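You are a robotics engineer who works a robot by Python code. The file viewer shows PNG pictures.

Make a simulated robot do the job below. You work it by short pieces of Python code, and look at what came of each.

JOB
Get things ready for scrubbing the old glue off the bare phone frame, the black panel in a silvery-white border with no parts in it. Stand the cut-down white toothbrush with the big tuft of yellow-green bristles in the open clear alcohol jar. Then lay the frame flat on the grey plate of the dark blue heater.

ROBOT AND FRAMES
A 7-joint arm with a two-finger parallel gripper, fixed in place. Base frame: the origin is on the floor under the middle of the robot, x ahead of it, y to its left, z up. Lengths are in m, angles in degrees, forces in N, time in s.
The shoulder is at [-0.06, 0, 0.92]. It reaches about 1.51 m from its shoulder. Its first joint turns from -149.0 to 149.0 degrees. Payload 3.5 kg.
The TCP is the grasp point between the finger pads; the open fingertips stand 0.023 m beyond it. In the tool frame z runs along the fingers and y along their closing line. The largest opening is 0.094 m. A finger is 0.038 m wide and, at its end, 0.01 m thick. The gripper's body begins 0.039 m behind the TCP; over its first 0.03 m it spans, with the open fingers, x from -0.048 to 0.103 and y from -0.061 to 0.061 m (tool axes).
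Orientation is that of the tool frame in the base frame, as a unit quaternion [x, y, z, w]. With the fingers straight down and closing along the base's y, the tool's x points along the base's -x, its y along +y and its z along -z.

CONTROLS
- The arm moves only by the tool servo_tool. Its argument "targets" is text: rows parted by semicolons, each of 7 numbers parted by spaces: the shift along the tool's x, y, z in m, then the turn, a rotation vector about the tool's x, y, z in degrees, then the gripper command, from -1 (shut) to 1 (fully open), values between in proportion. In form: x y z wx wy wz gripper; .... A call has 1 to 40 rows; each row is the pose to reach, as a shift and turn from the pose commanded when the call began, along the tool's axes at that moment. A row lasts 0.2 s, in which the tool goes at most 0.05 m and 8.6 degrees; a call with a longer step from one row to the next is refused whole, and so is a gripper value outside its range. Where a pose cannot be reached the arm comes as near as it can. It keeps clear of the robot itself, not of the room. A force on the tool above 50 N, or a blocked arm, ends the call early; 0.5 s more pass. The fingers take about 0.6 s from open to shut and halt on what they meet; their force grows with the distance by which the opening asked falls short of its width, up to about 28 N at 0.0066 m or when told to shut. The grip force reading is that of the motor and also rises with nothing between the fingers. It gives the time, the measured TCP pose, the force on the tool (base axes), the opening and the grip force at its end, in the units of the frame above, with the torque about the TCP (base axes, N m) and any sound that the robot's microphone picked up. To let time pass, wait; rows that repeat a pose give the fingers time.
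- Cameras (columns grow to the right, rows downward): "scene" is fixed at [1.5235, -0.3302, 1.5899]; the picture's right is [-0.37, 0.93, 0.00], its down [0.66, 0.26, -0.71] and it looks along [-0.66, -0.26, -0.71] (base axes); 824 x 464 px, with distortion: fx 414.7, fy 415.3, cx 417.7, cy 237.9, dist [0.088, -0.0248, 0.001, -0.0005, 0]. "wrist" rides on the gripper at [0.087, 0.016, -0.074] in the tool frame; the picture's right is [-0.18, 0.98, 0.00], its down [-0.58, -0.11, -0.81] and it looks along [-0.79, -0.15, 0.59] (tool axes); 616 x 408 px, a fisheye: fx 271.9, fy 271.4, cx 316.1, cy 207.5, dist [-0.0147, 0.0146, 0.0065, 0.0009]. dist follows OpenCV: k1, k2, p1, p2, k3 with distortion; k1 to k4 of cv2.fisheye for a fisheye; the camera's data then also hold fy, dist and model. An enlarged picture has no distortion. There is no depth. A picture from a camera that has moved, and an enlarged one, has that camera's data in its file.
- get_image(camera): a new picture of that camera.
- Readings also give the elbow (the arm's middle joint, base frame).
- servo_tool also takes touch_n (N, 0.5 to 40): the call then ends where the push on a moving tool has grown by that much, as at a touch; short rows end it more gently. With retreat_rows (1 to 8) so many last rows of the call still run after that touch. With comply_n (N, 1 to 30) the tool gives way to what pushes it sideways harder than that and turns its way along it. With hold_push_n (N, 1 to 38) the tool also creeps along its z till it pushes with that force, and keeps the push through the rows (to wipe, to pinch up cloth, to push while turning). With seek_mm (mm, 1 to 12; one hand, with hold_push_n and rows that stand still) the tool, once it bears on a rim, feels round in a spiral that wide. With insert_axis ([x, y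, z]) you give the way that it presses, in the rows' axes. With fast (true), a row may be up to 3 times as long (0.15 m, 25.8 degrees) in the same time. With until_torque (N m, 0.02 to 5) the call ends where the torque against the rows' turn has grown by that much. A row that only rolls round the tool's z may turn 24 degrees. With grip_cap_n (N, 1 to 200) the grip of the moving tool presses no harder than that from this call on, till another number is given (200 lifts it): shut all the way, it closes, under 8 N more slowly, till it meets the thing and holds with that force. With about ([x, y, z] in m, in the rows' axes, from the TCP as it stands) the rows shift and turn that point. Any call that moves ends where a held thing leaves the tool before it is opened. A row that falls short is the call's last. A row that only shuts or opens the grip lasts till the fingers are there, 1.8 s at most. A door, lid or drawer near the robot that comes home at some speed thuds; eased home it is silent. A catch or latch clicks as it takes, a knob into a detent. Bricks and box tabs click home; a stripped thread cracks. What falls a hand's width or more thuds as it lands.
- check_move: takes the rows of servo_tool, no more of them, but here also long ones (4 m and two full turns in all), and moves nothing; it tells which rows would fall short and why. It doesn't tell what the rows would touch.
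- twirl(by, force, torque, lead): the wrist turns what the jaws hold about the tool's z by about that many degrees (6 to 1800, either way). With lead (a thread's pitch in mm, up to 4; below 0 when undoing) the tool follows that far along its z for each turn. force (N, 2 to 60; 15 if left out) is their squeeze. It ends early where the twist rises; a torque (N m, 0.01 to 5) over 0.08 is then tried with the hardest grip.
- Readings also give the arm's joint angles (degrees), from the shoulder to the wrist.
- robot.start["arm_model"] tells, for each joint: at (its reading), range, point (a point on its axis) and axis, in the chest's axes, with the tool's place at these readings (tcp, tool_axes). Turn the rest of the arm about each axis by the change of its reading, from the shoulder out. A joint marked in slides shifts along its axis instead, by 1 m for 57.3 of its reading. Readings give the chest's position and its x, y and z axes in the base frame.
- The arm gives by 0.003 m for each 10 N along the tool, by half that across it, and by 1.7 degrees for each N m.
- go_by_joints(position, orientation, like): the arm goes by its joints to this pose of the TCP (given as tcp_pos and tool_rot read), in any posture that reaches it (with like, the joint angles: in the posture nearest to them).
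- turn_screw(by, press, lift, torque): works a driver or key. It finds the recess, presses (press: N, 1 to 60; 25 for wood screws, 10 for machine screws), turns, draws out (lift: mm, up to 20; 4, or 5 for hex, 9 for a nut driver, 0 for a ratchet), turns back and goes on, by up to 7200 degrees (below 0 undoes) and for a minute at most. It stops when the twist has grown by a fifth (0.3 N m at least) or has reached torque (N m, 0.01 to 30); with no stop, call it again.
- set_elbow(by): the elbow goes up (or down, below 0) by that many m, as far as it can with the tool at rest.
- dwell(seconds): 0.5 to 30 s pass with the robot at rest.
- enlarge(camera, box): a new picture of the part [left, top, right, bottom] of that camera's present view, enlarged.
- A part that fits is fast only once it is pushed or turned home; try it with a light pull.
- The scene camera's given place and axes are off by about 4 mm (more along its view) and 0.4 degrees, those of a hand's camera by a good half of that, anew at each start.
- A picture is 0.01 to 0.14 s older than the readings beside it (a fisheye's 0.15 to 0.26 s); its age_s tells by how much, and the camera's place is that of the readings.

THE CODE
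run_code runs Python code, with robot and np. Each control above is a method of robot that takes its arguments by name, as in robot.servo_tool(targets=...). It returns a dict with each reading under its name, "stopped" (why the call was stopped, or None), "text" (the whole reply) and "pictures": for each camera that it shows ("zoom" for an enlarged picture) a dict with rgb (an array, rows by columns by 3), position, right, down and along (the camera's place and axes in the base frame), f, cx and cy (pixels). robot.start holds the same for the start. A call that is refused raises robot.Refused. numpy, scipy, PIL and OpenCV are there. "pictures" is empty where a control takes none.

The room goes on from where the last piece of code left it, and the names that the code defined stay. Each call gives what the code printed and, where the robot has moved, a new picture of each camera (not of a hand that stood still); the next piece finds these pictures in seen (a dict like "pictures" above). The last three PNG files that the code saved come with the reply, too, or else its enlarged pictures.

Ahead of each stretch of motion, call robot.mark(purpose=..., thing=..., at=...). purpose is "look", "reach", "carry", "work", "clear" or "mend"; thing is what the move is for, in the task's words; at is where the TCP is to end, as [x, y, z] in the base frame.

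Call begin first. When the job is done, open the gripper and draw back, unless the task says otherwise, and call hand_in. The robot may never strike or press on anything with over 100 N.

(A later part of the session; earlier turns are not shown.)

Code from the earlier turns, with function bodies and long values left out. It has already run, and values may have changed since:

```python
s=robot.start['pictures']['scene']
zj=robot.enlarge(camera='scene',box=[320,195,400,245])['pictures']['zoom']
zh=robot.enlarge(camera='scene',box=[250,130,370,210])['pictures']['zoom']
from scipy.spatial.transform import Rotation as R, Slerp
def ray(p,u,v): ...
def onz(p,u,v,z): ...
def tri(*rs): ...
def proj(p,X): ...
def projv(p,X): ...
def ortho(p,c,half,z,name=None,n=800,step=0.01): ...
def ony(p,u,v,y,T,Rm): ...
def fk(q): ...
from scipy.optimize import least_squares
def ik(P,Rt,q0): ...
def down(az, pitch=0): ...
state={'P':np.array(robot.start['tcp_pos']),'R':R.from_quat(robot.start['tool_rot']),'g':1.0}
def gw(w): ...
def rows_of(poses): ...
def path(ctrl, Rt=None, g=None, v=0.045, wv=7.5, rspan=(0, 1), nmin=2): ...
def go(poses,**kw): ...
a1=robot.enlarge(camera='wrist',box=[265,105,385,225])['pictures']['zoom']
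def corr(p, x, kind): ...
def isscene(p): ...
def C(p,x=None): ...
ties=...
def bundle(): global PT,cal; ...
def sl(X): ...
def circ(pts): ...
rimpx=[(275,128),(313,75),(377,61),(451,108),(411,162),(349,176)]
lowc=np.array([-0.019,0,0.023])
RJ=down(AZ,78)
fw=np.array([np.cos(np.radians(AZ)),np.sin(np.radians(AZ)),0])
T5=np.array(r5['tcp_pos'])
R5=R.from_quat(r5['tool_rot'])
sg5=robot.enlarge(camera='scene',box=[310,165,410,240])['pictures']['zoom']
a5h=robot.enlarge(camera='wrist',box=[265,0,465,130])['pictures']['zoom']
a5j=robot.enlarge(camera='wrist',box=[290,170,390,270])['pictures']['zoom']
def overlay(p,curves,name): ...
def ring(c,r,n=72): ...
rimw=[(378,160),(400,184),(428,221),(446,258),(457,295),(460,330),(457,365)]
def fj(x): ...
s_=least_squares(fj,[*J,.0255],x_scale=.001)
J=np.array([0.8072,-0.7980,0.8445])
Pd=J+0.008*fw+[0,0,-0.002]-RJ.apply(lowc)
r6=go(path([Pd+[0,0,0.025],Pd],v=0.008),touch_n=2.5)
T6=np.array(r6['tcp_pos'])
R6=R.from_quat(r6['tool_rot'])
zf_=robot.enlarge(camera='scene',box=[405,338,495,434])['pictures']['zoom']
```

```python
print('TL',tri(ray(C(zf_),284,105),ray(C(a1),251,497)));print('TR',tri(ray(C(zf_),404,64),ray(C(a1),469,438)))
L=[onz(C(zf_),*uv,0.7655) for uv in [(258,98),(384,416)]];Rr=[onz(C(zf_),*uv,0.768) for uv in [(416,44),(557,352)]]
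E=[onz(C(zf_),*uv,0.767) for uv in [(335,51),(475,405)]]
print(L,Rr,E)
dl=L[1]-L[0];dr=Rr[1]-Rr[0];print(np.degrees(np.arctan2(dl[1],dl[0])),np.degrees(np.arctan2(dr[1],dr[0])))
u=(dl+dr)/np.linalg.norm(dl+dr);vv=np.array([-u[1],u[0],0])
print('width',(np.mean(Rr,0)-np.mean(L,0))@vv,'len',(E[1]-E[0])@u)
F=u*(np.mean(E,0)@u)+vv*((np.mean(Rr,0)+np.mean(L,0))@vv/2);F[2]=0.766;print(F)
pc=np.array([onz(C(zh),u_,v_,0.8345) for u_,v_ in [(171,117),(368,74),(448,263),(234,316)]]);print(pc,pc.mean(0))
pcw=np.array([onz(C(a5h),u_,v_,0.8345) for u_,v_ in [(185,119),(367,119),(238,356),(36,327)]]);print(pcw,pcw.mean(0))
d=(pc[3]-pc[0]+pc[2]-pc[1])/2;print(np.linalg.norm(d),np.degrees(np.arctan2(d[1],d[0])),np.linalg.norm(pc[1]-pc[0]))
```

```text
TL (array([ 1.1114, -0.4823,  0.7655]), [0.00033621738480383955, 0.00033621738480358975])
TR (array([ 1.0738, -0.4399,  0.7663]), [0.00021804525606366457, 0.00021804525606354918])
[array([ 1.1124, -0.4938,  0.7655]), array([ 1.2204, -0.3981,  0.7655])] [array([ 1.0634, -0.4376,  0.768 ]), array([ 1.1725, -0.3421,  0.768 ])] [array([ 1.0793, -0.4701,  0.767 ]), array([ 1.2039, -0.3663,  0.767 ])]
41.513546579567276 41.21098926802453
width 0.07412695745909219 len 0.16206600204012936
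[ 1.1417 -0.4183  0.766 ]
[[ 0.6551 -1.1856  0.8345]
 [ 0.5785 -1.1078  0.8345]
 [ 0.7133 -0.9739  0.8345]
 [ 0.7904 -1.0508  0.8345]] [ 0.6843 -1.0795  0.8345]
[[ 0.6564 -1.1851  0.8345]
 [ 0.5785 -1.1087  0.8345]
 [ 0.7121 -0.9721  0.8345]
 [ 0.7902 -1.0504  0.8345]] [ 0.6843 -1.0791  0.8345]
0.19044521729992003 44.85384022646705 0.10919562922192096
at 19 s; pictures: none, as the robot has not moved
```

```python
RF=down(221.4)
Fg=F-0.004*u+0.0005*vv
P=state['P'];Ph=np.array([Fg[0],Fg[1],0.822])
ps=path([P+[0,0,0.14],(0.90,-0.62,0.98),Ph+[-0.03,-0.03,0.13],Ph],RF,g=1.0,rspan=(0.1,0.9),v=0.04,wv=7.5)
ck=robot.check_move(targets=rows_of(ps))['text'];print(len(ps),ck,ps[0][0],ps[1][0])
assert 'every row' in ck
robot.mark(purpose='reach',thing='bare phone frame',at=[Fg[0],Fg[1],0.785])
r8=go(ps)
T8=np.array(r8['tcp_pos']);R8=R.from_quat(r8['tool_rot'])
a8=robot.enlarge(camera='wrist',box=[190,0,440,240])['pictures']['zoom']
a8r=robot.enlarge(camera='wrist',box=[330,60,450,200])['pictures']['zoom']
sg8=robot.enlarge(camera='scene',box=[405,338,495,434])['pictures']['zoom']
```

```text
18 every row is in reach [ 0.8106 -0.7873  0.8791] [ 0.8138 -0.7818  0.9047]
time_s: 23.8
tcp_pos: [1.1377, -0.4188, 0.8242]
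tool_rot: [-0.353, 0.936, 0.001, 0.004]
force: [-0.4, -0.4, 0.5]
ft_torque: [0.0, -0.02, 0.0]
grip_width: 0.0914
gripper_force: 0.1
joint angles: [19.3, 93.5, 19.5, 22.4, 0.3, -93.3, -60.6]
elbow: [1.0447, -0.3837, 0.9922]
joints allow a turn about the tool's z of: [230.0, -110.0]
chest position: [-0.0598, 0.0008, 0.9193]
chest axes: [[1.0, 0.0001, 0.0], [-0.0001, 1.0, 0.0005], [0.0, -0.0005, 1.0]]
aim [ 1.1384 -0.4206  0.822 ] off [-0.0007  0.0018  0.0022] [ 0.2691 -0.3881 -0.0734]
at 24 s; pictures: scene, wrist, 057_zoom.png, 058_zoom.png, 059_zoom.png
```

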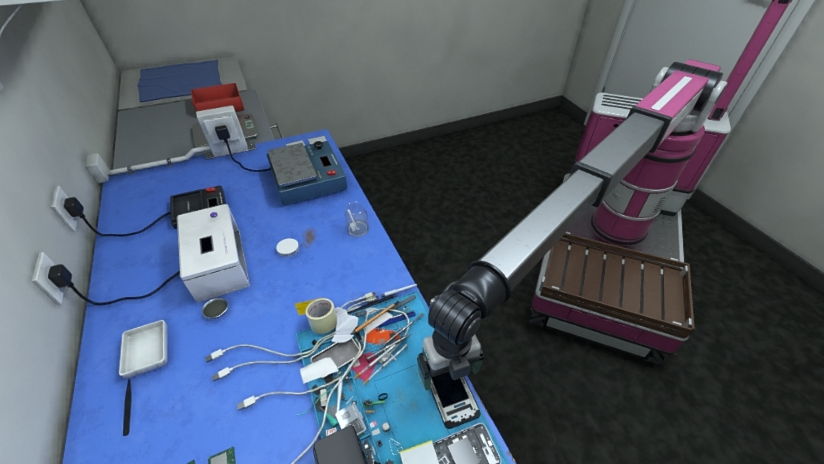

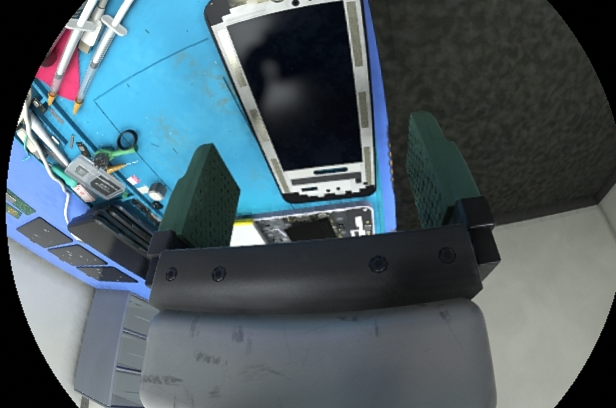

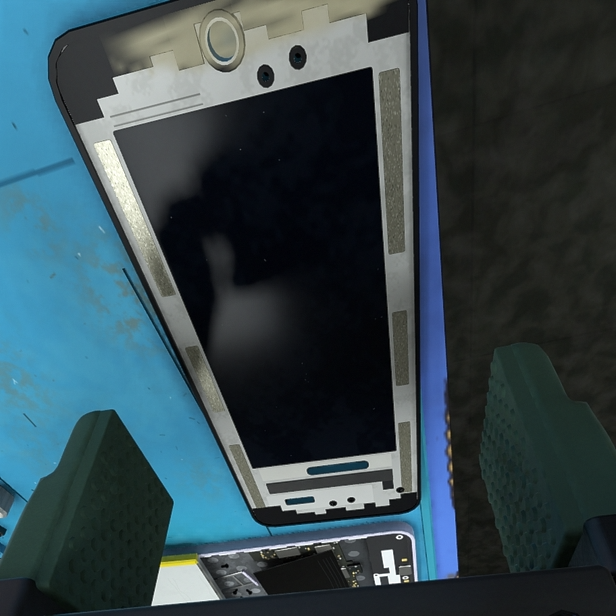

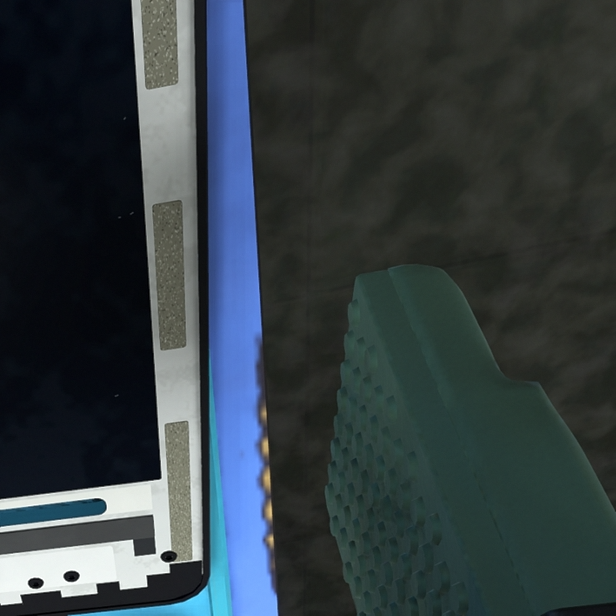

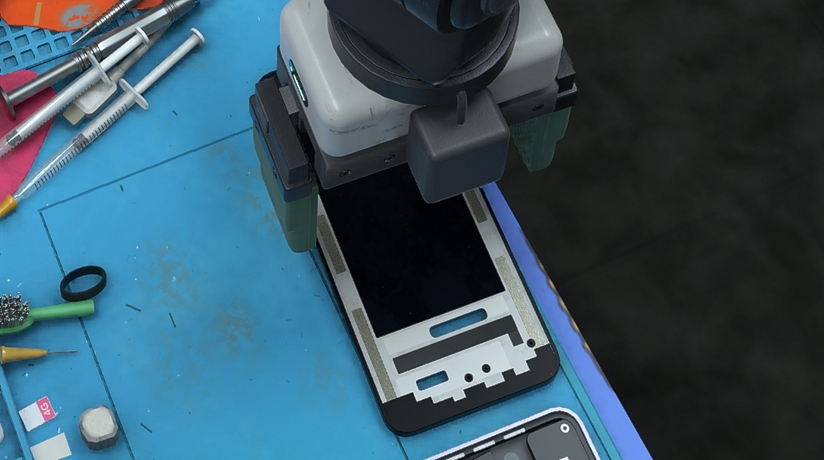

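```python
for n,a,b_ in [('TL',(284,105),(114,131)),('TR',(404,64),(372,67)),('BL',(378,337),(253,467)),('BR',(505,291),(395,451)),('line0',(277,178),(124,269)),('groove',(257,127),(74,161)),('chipmark',(175,113),(14,126))]:
    X,e=tri(ray(C(zf_),*a),ray(C(a8),*b_));print(n,X,np.round(e,4),R8.inv().apply(X-T8))
for uv in [(50,80),(150,295),(250,510),(418,40),(420,300),(421,500),(340,522)]:
    X=onz(C(a8),*uv,0.766);print(uv,X,R8.inv().apply(X-T8))
zl=robot.enlarge(camera='wrist',box=[205,40,305,160])['pictures']['zoom']
ze=robot.enlarge(camera='scene',box=[430,395,495,435])['pictures']['zoom']
zj2=robot.enlarge(camera='scene',box=[320,195,400,245])['pictures']['zoom']
```

```text
TL [ 1.1102 -0.4833  0.7635] [0.0009 0.0009] [ 0.0637 -0.0302  0.0602]
TR [ 1.0724 -0.4406  0.7634] [0.0006 0.0006] [0.0639 0.0268 0.0603]
BL [ 1.1916 -0.4113  0.764 ] [0.0007 0.0007] [-0.045  -0.0299  0.0606]
BR [ 1.155  -0.3689  0.7648] [0.0003 0.0003] [-0.0455  0.0261  0.0598]
line0 [ 1.1414 -0.4745  0.7602] [0.0009 0.0009] [ 0.0345 -0.0442  0.0638]
groove [ 1.1224 -0.4909  0.7597] [0.0007 0.0007] [ 0.0597 -0.044   0.064 ]
chipmark [ 1.1271 -0.5176  0.7511] [0.0103 0.0103] [ 0.0737 -0.0671  0.0726]
(50, 80) [ 1.1075 -0.4969  0.766 ] [ 0.0747 -0.0387  0.0576]
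(150, 295) [ 1.1416 -0.467   0.766 ] [ 0.0294 -0.0387  0.058 ]
(250, 510) [ 1.2154 -0.4022  0.766 ] [-0.0688 -0.0388  0.0588]
(418, 40) [ 1.0647 -0.4363  0.766 ] [0.0668 0.0351 0.0576]
(420, 300) [ 1.1042 -0.4013  0.766 ] [0.0141 0.0353 0.0581]
(421, 500) [ 1.1716 -0.3419  0.766 ] [-0.0758  0.0354  0.0588]
(340, 522) [ 1.2025 -0.3631  0.766 ] [-0.0849 -0.0009  0.0589]
at 24 s; pictures: 061_zoom.png, 062_zoom.png, 063_zoom.png
```

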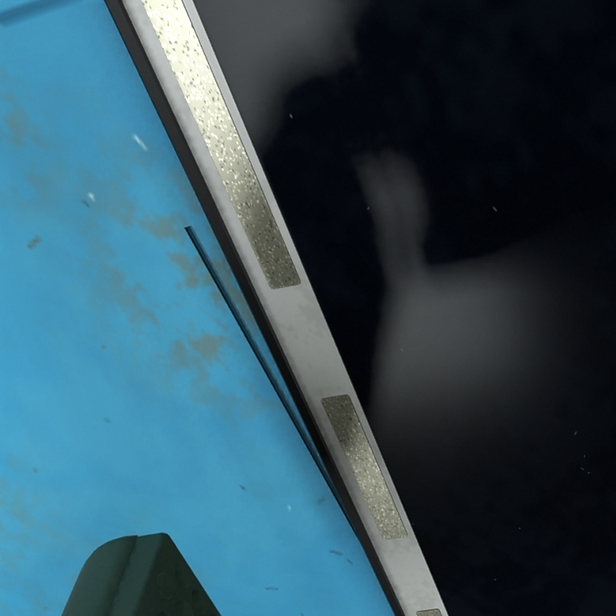

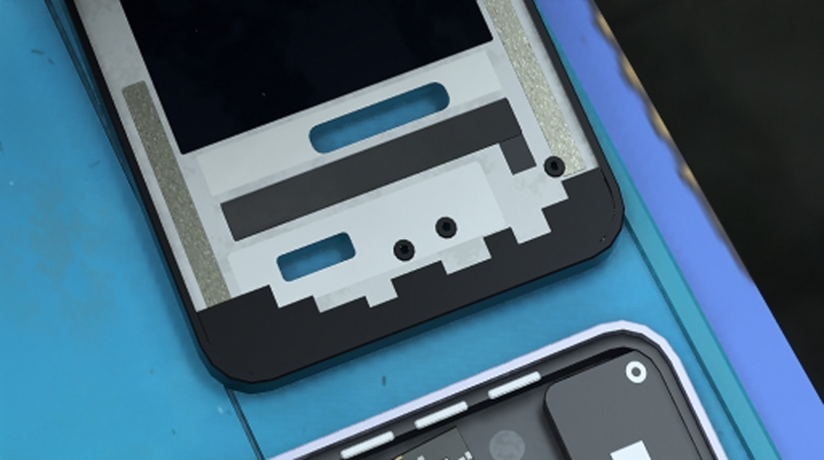

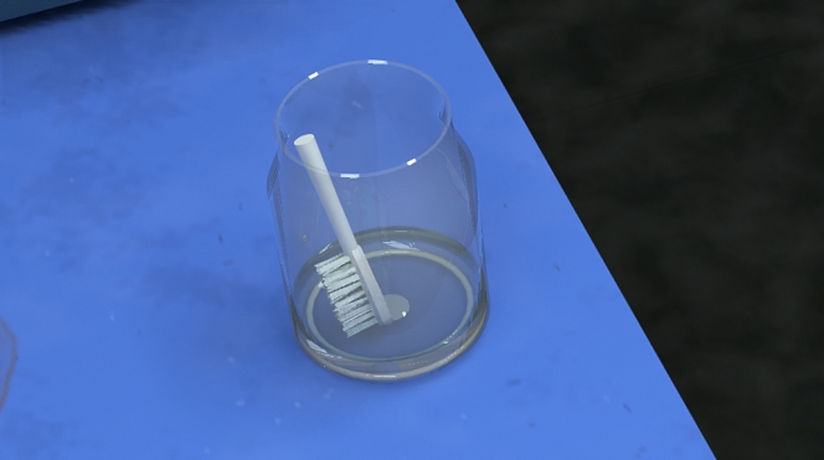

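```python
Gf=np.array([Fg[0],Fg[1],0.780])-0.0005*vv
robot.mark(purpose='reach',thing='bare phone frame',at=[Gf[0],Gf[1],0.785])
P=state['P']
zs=[0.817,0.812,0.807,0.802,0.797,0.793,0.790,0.788,0.7865,0.785,0.7835,0.782,0.7805,0.779]
ps=[(np.array([Gf[0],Gf[1],z]),RF,1.0) for z in zs]
r9=go(ps,touch_n=3)
T9=np.array(r9['tcp_pos']);R9=R.from_quat(r9['tool_rot'])
a9=robot.enlarge(camera='wrist',box=[170,60,470,260])['pictures']['zoom']
a9l=robot.enlarge(camera='wrist',box=[180,120,280,220])['pictures']['zoom']
sg9=robot.enlarge(camera='scene',box=[410,365,490,415])['pictures']['zoom']
```

```text
time_s: 27.2
tcp_pos: [1.1398, -0.4212, 0.7853]
tool_rot: [-0.353, 0.936, 0.0, 0.003]
force: [-0.2, 0.5, 1.4]
ft_torque: [0.0, -0.03, 0.02]
grip_width: 0.0941
gripper_force: 0.0
joint angles: [19.3, 91.7, 19.5, 22.4, 0.2, -91.4, -60.7]
elbow: [1.0418, -0.3852, 0.9531]
joints allow a turn about the tool's z of: [230.0, -110.0]
chest position: [-0.0605, -0.0009, 0.9198]
chest axes: [[1.0, 0.0, 0.0], [0.0, 1.0, 0.0005], [0.0, -0.0005, 1.0]]
stopped in row 14: the force on the tool changed by as much as was asked; the commanded pose now lies on the row's line, as far along as the tool got
aim [ 1.1387 -0.421   0.779 ] off [ 0.0011 -0.0002  0.0063] [ 0.1215 -0.3215 -0.0734]
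at 27 s; pictures: scene, wrist, 065_zoom.png, 066_zoom.png, 067_zoom.png
```

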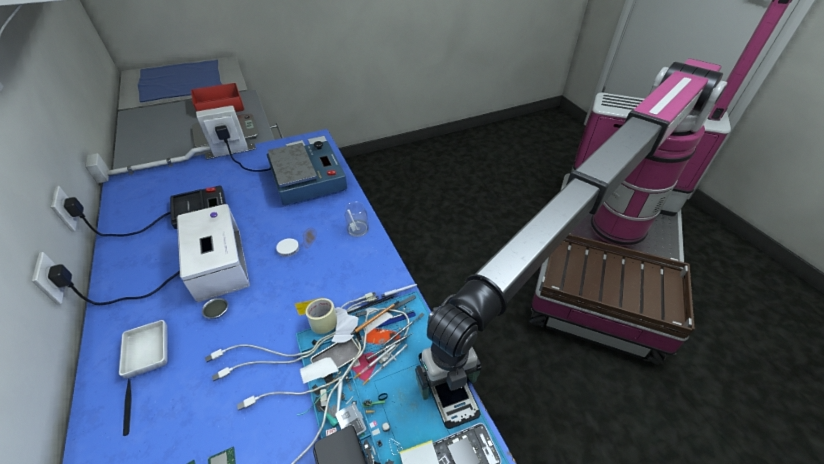

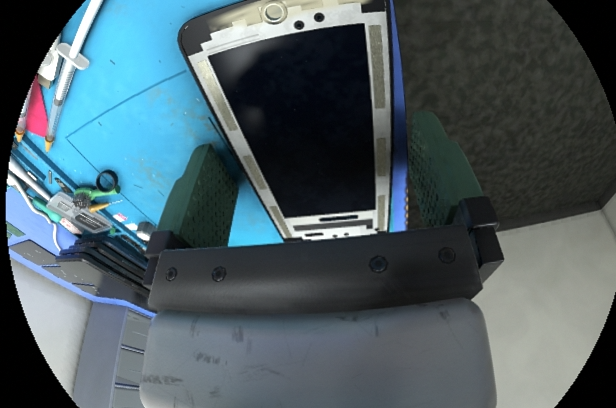

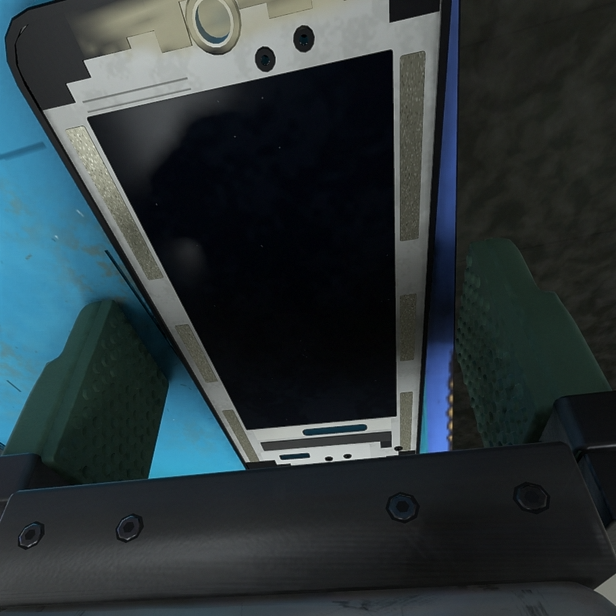

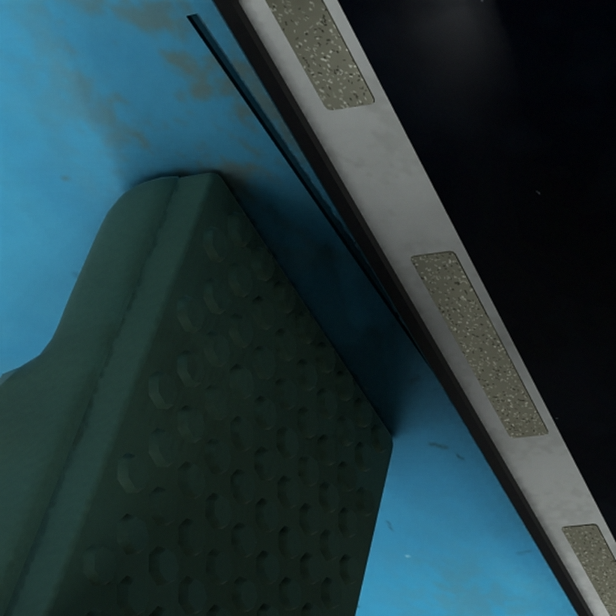

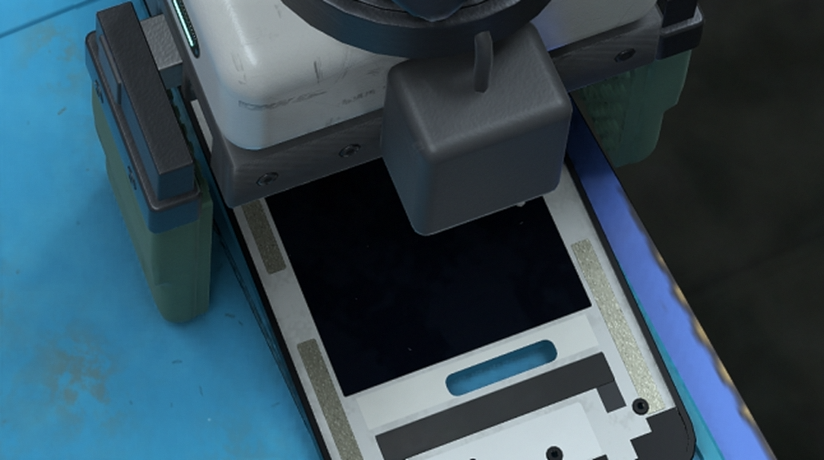

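```python
for n,a,b_ in [('TL',(284,105),(88,117)),('TR',(404,64),(392,50)),('BL',(378,337),(246,429)),('BR',(505,291),(396,417)),('line0',(277,178),(107,251)),('groove',(257,127),(44,146))]:
    X,e=tri(ray(C(zf_),*a),ray(C(a9),*b_));print(n,X,np.round(e,4),R9.inv().apply(X-T9))
r10=go([(state['P'],state['R'],-1.0)],grip_cap_n=12)
T10=np.array(r10['tcp_pos']);R10=R.from_quat(r10['tool_rot'])
a10=robot.enlarge(camera='wrist',box=[170,60,470,260])['pictures']['zoom']
a10l=robot.enlarge(camera='wrist',box=[190,120,290,220])['pictures']['zoom']
sg10=robot.enlarge(camera='scene',box=[410,365,490,415])['pictures']['zoom']
```

```text
TL [ 1.1108 -0.4824  0.7645] [0.0002 0.0002] [ 0.0623 -0.0268  0.0205]
TR [ 1.0732 -0.4399  0.7653] [0.0001 0.0001] [0.0624 0.0299 0.0196]
BL [ 1.192  -0.4108  0.7651] [0.0003 0.0003] [-0.0459 -0.0266  0.0205]
BR [ 1.1553 -0.3683  0.7662] [0.0003 0.0003] [-0.0464  0.0295  0.0193]
line0 [ 1.1418 -0.4736  0.7611] [0.0002 0.0002] [ 0.0332 -0.0406  0.0241]
groove [ 1.123  -0.4901  0.7609] [0.0001 0.0001] [ 0.0582 -0.0406  0.0241]
time_s: 28.8
tcp_pos: [1.1395, -0.4209, 0.7856]
tool_rot: [-0.354, 0.935, 0.004, 0.001]
force: [-0.9, 1.7, 0.2]
mean force: [-0.35, 0.7, 0.61]
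ft_torque: [0.0, 0.04, 0.05]
grip_width: 0.0743
gripper_force: 10.7
joint angles: [19.4, 91.7, 19.5, 22.4, 0.3, -91.9, -60.8]
elbow: [1.0458, -0.3894, 0.9532]
joints allow a turn about the tool's z of: [230.0, -110.0]
chest position: [-0.0605, -0.0009, 0.9198]
chest axes: [[1.0, 0.0001, 0.0], [-0.0001, 1.0, 0.0004], [0.0, -0.0004, 1.0]]
aim [ 1.1398 -0.4212  0.7853] off [-0.0003  0.0003  0.0003] [0.3477 0.3759 0.1491]
at 29 s; pictures: scene, wrist, 070_zoom.png, 071_zoom.png, 072_zoom.png
```

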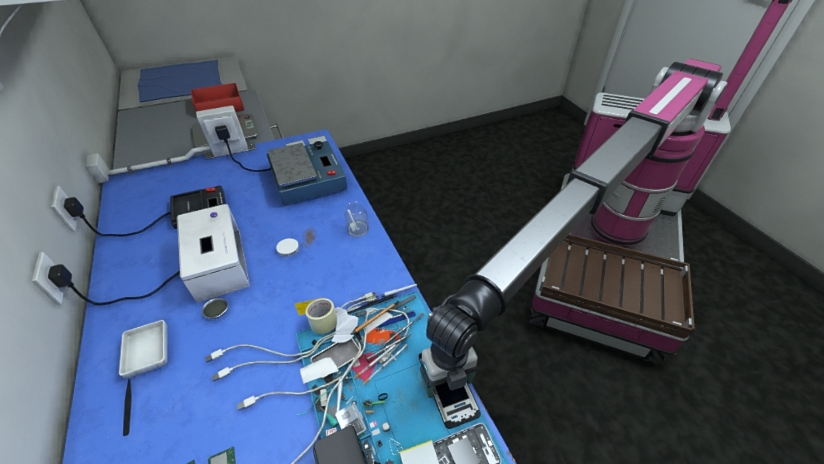

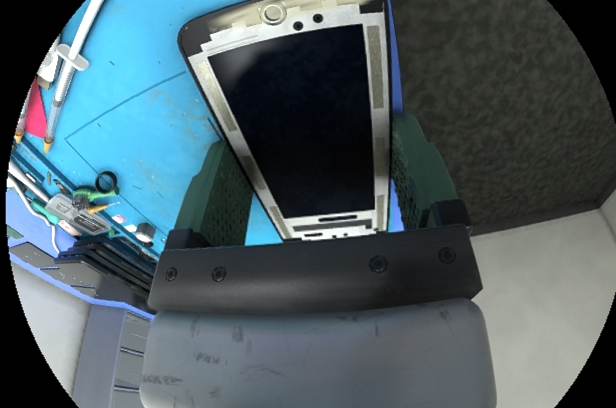

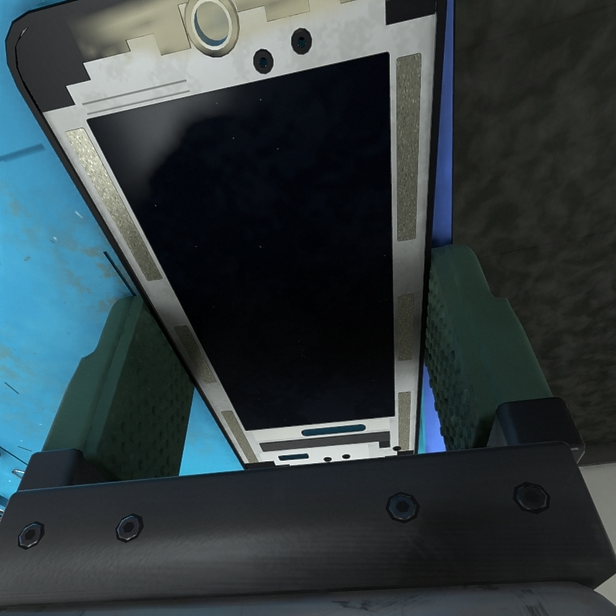

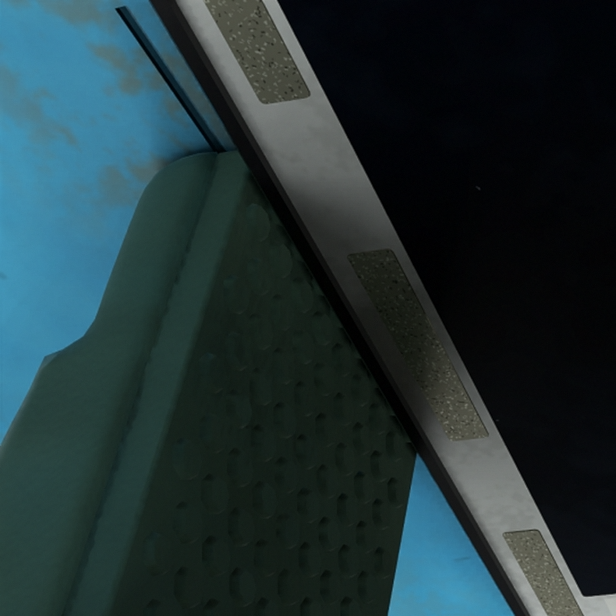

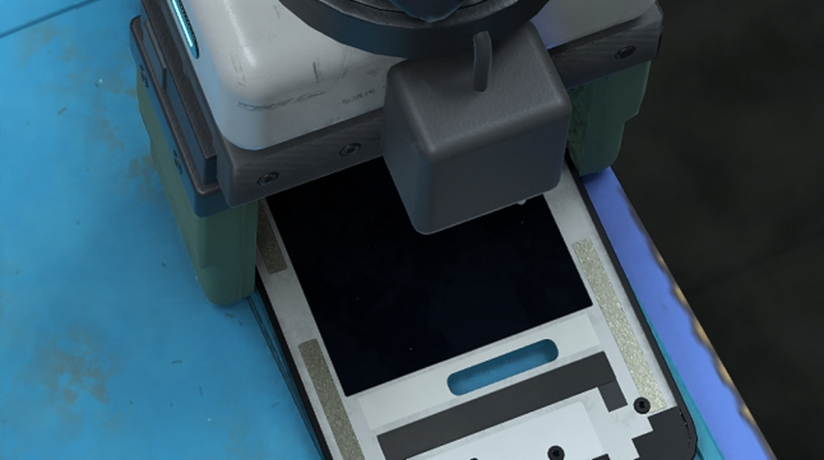

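```python
PC=np.array([0.6843,-1.0793,0.8345]);RP=down(224.9)
fc=R10.inv().apply(F-T10);print(fc)
Pp=PC-RP.apply([fc[0],0,0.023])
P=state['P']
ps=path([P+[0,0,0.17],P+[-0.02,-0.03,0.19],(0.88,-0.80,0.94),Pp+[0.02,0.03,0.11],Pp+[0,0,0.028]],RP,v=0.035,rspan=(0.1,0.9))
ps=[(P+[0,0,0.004],state['R'],-1.0)]+ps
ck=robot.check_move(targets=rows_of(ps))['text'];print(len(ps),ck);print(np.array([p[0] for p in ps]))
print('lamp',onz(C(s),240,262,0.87),onz(C(s),228,205,0.87))
assert 'every row' in ck
robot.mark(purpose='carry',thing='bare phone frame',at=Pp.tolist())
r11=go(ps)
T11=np.array(r11['tcp_pos']);R11=R.from_quat(r11['tool_rot'])
a11=robot.enlarge(camera='wrist',box=[130,0,470,260])['pictures']['zoom']
sg11=robot.enlarge(camera='scene',box=[245,120,355,200])['pictures']['zoom']
```

```text
[-0.0033  0.0003  0.0196]
30 every row is in reach
[[ 1.1398 -0.4212  0.7893]
 [ 1.1398 -0.4213  0.7966]
 [ 1.1393 -0.422   0.8193]
 [ 1.1365 -0.426   0.8529]
 [ 1.1291 -0.4369  0.884 ]
 [ 1.1157 -0.4565  0.908 ]
 [ 1.0986 -0.4813  0.9236]
 [ 1.0802 -0.5081  0.9335]
 [ 1.0613 -0.5355  0.94  ]
 [ 1.0421 -0.5633  0.9444]
 [ 1.0229 -0.5911  0.9474]
 [ 1.0036 -0.619   0.9494]
 [ 0.9843 -0.647   0.9506]
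 [ 0.9649 -0.6749  0.9513]
 [ 0.9456 -0.7028  0.9516]
 [ 0.9262 -0.7308  0.9514]
 [ 0.9068 -0.7587  0.951 ]
 [ 0.8874 -0.7866  0.9502]
 [ 0.868  -0.8145  0.9492]
 [ 0.8486 -0.8424  0.9478]
 [ 0.8292 -0.8702  0.9462]
 [ 0.8099 -0.898   0.9441]
 [ 0.7905 -0.9258  0.9415]
 [ 0.7711 -0.9536  0.9383]
 [ 0.7518 -0.9813  0.9342]
 [ 0.7326 -1.0088  0.9288]
 [ 0.7137 -1.0359  0.921 ]
 [ 0.6956 -1.0618  0.9087]
 [ 0.6854 -1.0766  0.895 ]
 [ 0.682  -1.0816  0.8855]]
lamp [ 1.0914 -0.935   0.87  ] [ 0.9431 -1.0879  0.87  ]
time_s: 35.9
tcp_pos: [0.681, -1.079, 0.8862]
tool_rot: [-0.379, 0.925, 0.001, -0.003]
force: [-0.5, 0.6, -0.7]
ft_torque: [-0.01, -0.02, 0.03]
grip_width: 0.0741
gripper_force: 10.6
joint angles: [55.5, 96.1, 21.1, 23.3, -0.2, -96.2, -100.1]
elbow: [0.6257, -0.9976, 1.0517]
joints allow a turn about the tool's z of: [270.0, -70.0]
chest position: [-0.0601, -0.0007, 0.9182]
chest axes: [[1.0, 0.0, 0.0002], [0.0, 1.0, 0.0016], [-0.0002, -0.0016, 1.0]]
aim [ 0.682  -1.0816  0.8855] off [-0.001   0.0026  0.0007] [-0.0254  0.3616 -0.3393]
at 36 s; pictures: scene, wrist, 076_zoom.png, 077_zoom.png
```

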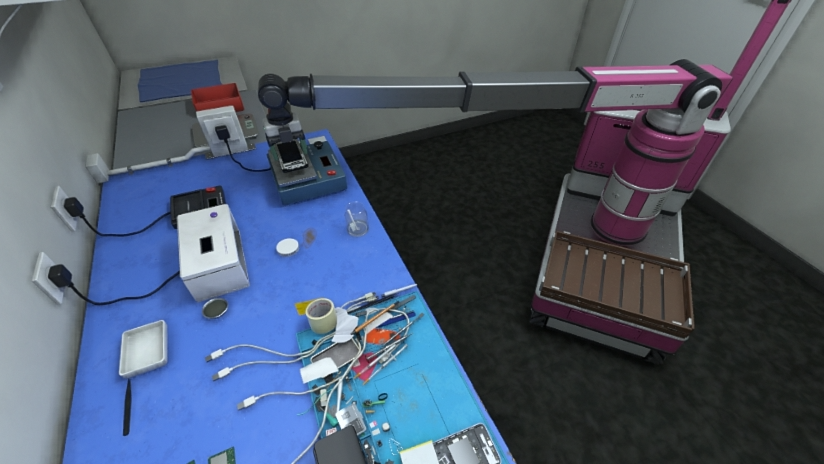

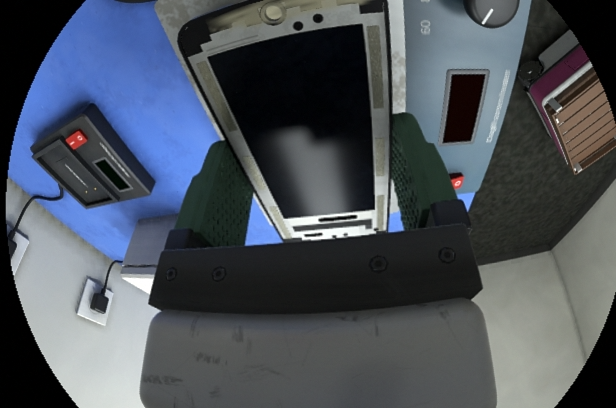

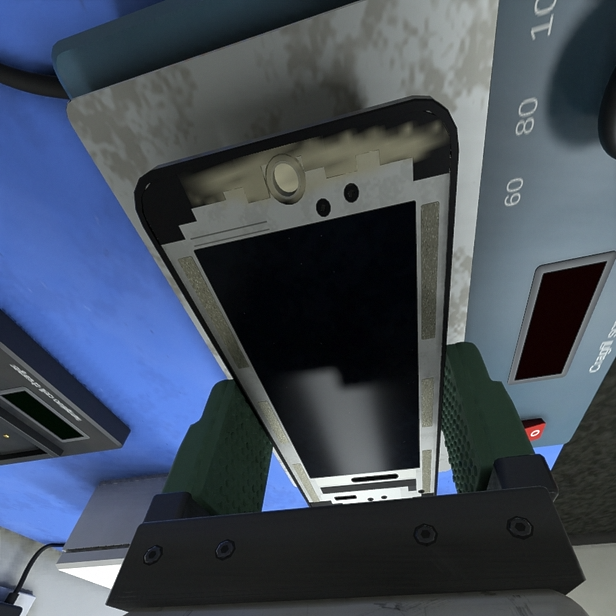

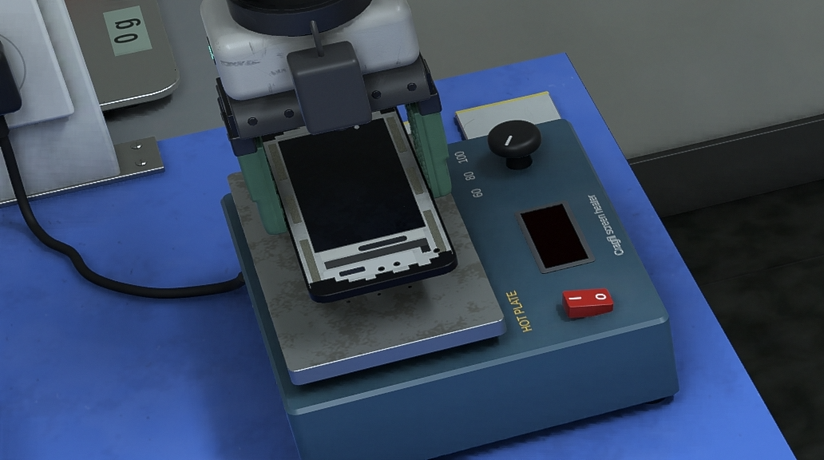

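```python
pl=[R11.inv().apply(onz(C(a11),*uv,0.8345)-T11) for uv in [(72,124),(226,376),(499,5),(466,335),(80,97),(362,1)]]
print(np.array(pl))
dy=np.mean([p[1] for p in pl[:4]]);dx=np.mean([p[0] for p in pl[4:]])-0.0952-fc[0];print(dx,dy)
assert abs(dx)<0.008 and abs(dy)<0.008
Pq=state['P']+R11.apply([dx,dy,0])*[0.6,0.6,0]
zs=[0.8805,0.8755,0.8705,0.866,0.863,0.8605,0.8585,0.857,0.8555,0.854,0.8525,0.851,0.8495]
robot.mark(purpose='carry',thing='bare phone frame',at=[Pq[0],Pq[1],0.8575])
r12=go([(np.array([Pq[0],Pq[1],z]),RP,-1.0) for z in zs],touch_n=3)
T12=np.array(r12['tcp_pos']);R12=R.from_quat(r12['tool_rot'])
a12=robot.enlarge(camera='wrist',box=[130,0,470,260])['pictures']['zoom']
sg12=robot.enlarge(camera='scene',box=[245,120,355,200])['pictures']['zoom']
```

```text
[[ 0.0882 -0.0586  0.0519]
 [ 0.0027 -0.0582  0.0515]
 [ 0.0867  0.0517  0.0523]
 [ 0.0038  0.0531  0.0519]
 [ 0.092  -0.0524  0.0519]
 [ 0.0928  0.0215  0.0522]]
0.0004859227987659776 -0.0030010607799592116
time_s: 38.3
tcp_pos: [0.6825, -1.0799, 0.8586]
tool_rot: [-0.379, 0.925, 0.0, 0.0]
force: [-0.4, -0.2, 0.6]
ft_torque: [0.01, 0.01, 0.01]
grip_width: 0.0741
gripper_force: 10.3
joint angles: [55.4, 94.9, 21.1, 23.3, 0.0, -94.8, -100.0]
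elbow: [0.6256, -0.9964, 1.0222]
joints allow a turn about the tool's z of: [270.0, -70.0]
chest position: [-0.0601, -0.0007, 0.9182]
chest axes: [[1.0, 0.0, 0.0002], [0.0, 1.0, 0.0016], [-0.0002, -0.0016, 1.0]]
stopped in row 9: the force on the tool changed by as much as was asked; the commanded pose now lies on the row's line, as far along as the tool got
aim [ 0.683  -1.0831  0.8495] off [-0.0005  0.0032  0.0091] [ 0.      0.     -0.3393]
at 38 s; pictures: scene, wrist, 080_zoom.png, 081_zoom.png
```

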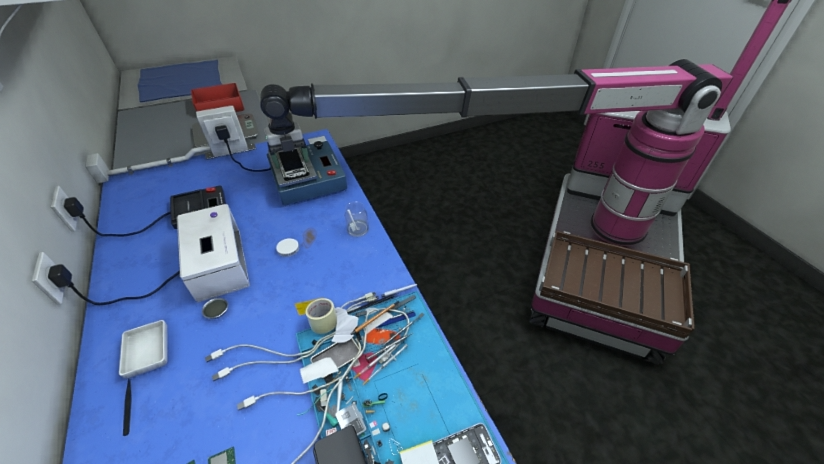

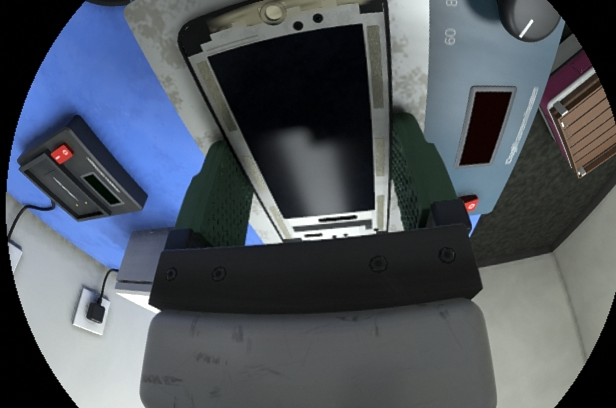

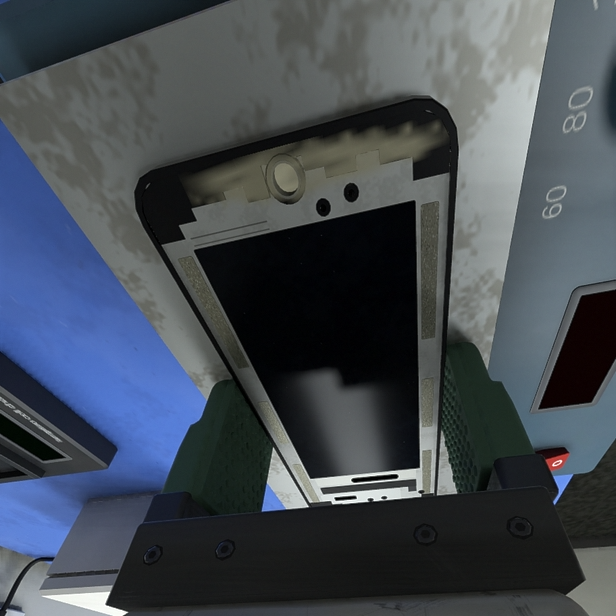

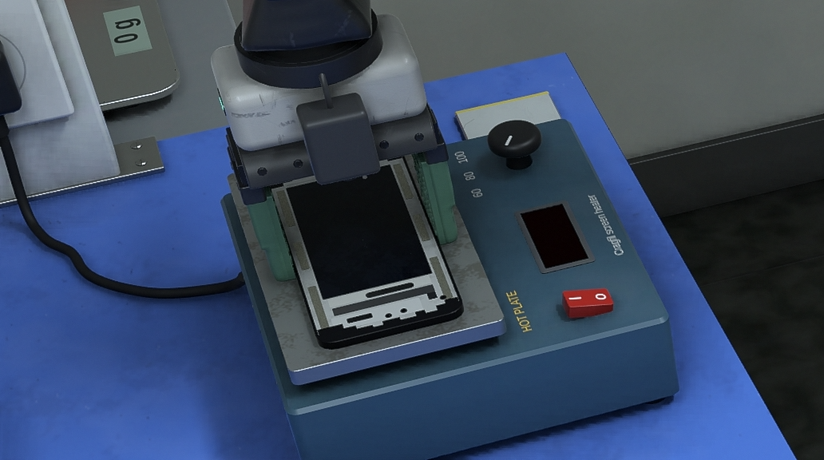

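```python
P=state['P'];Pe=P+[-0.09,0.09,0.15]
robot.mark(purpose='clear',thing='bare phone frame',at=Pe.tolist())
r13=go([(P,state['R'],1.0)])
assert r13['grip_width']>0.088
ps=path([P+[0,0,0.10],Pe],v=0.035)
print(robot.check_move(targets=rows_of(ps))['text'])
r14=go(ps)
e1=robot.enlarge(camera='scene',box=[250,130,370,210])['pictures']['zoom']
e2=robot.enlarge(camera='scene',box=[320,195,400,245])['pictures']['zoom']
e3=robot.enlarge(camera='scene',box=[290,270,470,400])['pictures']['zoom']
```

```text
time_s: 38.8
tcp_pos: [0.683, -1.0798, 0.8585]
tool_rot: [-0.379, 0.925, 0.0, 0.0]
force: [-0.8, -0.6, -0.7]
mean force: [-0.2, -0.25, 0.08]
ft_torque: [0.01, -0.02, 0.0]
grip_width: 0.0937
gripper_force: 0.1
joint angles: [55.4, 94.9, 21.1, 23.3, 0.0, -94.9, -100.0]
elbow: [0.6256, -0.9964, 1.0222]
joints allow a turn about the tool's z of: [270.0, -70.0]
chest position: [-0.0601, -0.0007, 0.9182]
chest axes: [[1.0, 0.0, 0.0002], [0.0, 1.0, 0.0016], [-0.0002, -0.0016, 1.0]]
aim [ 0.6825 -1.0799  0.8586] off [ 0.0005  0.0001 -0.0001] [0. 0. 0.]
every row is in reach
time_s: 41.0
tcp_pos: [0.5923, -0.99, 1.0072]
tool_rot: [-0.379, 0.925, 0.0, 0.0]
force: [-0.7, -0.5, -0.5]
ft_torque: [-0.01, -0.05, 0.0]
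grip_width: 0.0937
gripper_force: 0.0
joint angles: [56.6, 102.4, 18.3, 20.3, 0.0, -102.4, -101.2]
elbow: [0.542, -0.9096, 1.1594]
joints allow a turn about the tool's z of: [270.0, -70.0]
chest position: [-0.0602, -0.0005, 0.9182]
chest axes: [[1.0, 0.0, 0.0003], [0.0, 1.0, 0.0015], [-0.0003, -0.0015, 1.0]]
aim [ 0.5925 -0.9899  1.0086] off [-0.0002 -0.0001 -0.0014] [0. 0. 0.]
at 41 s; pictures: scene, wrist, 086_zoom.png, 087_zoom.png, 088_zoom.png
```

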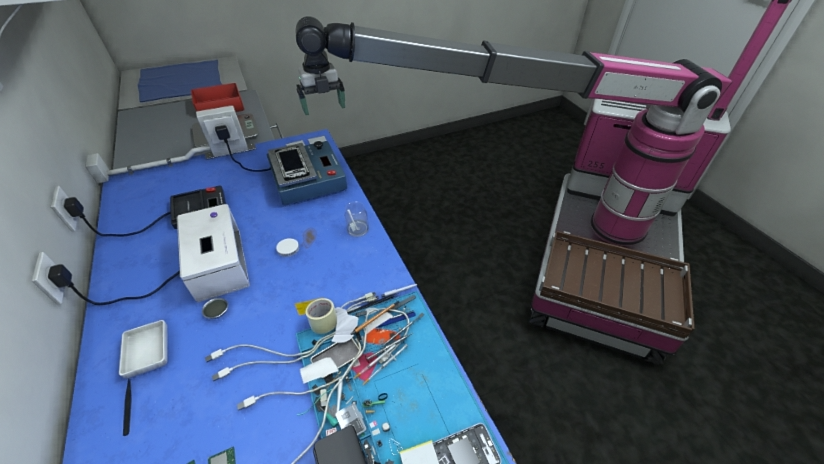

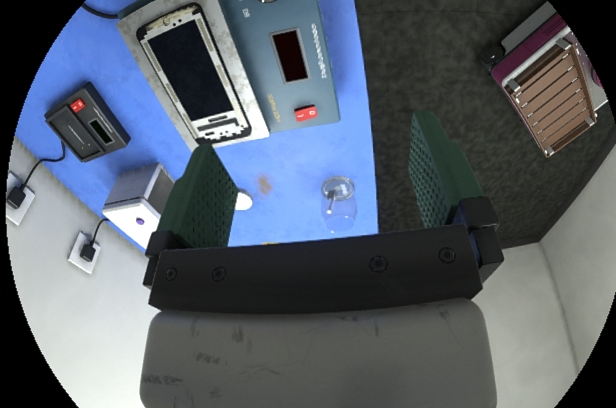

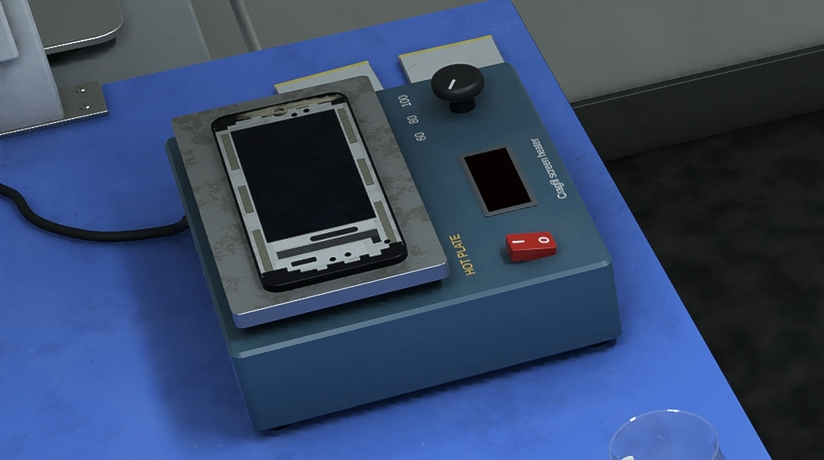

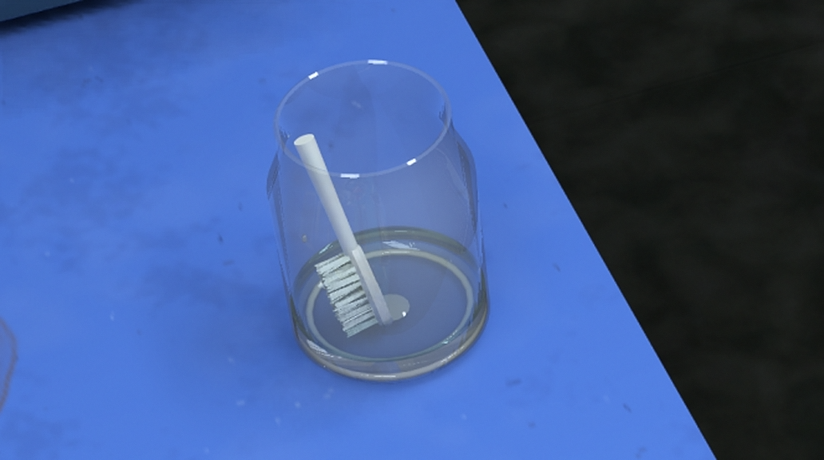

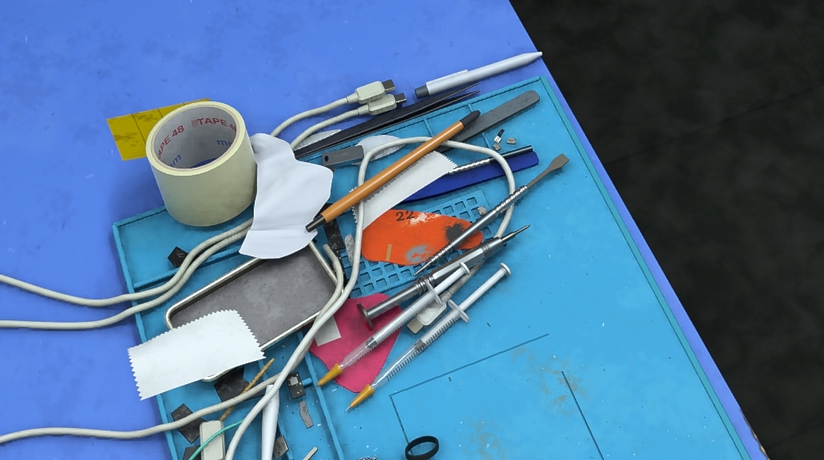

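Request:
hand_in()

```text
Handed in.
```

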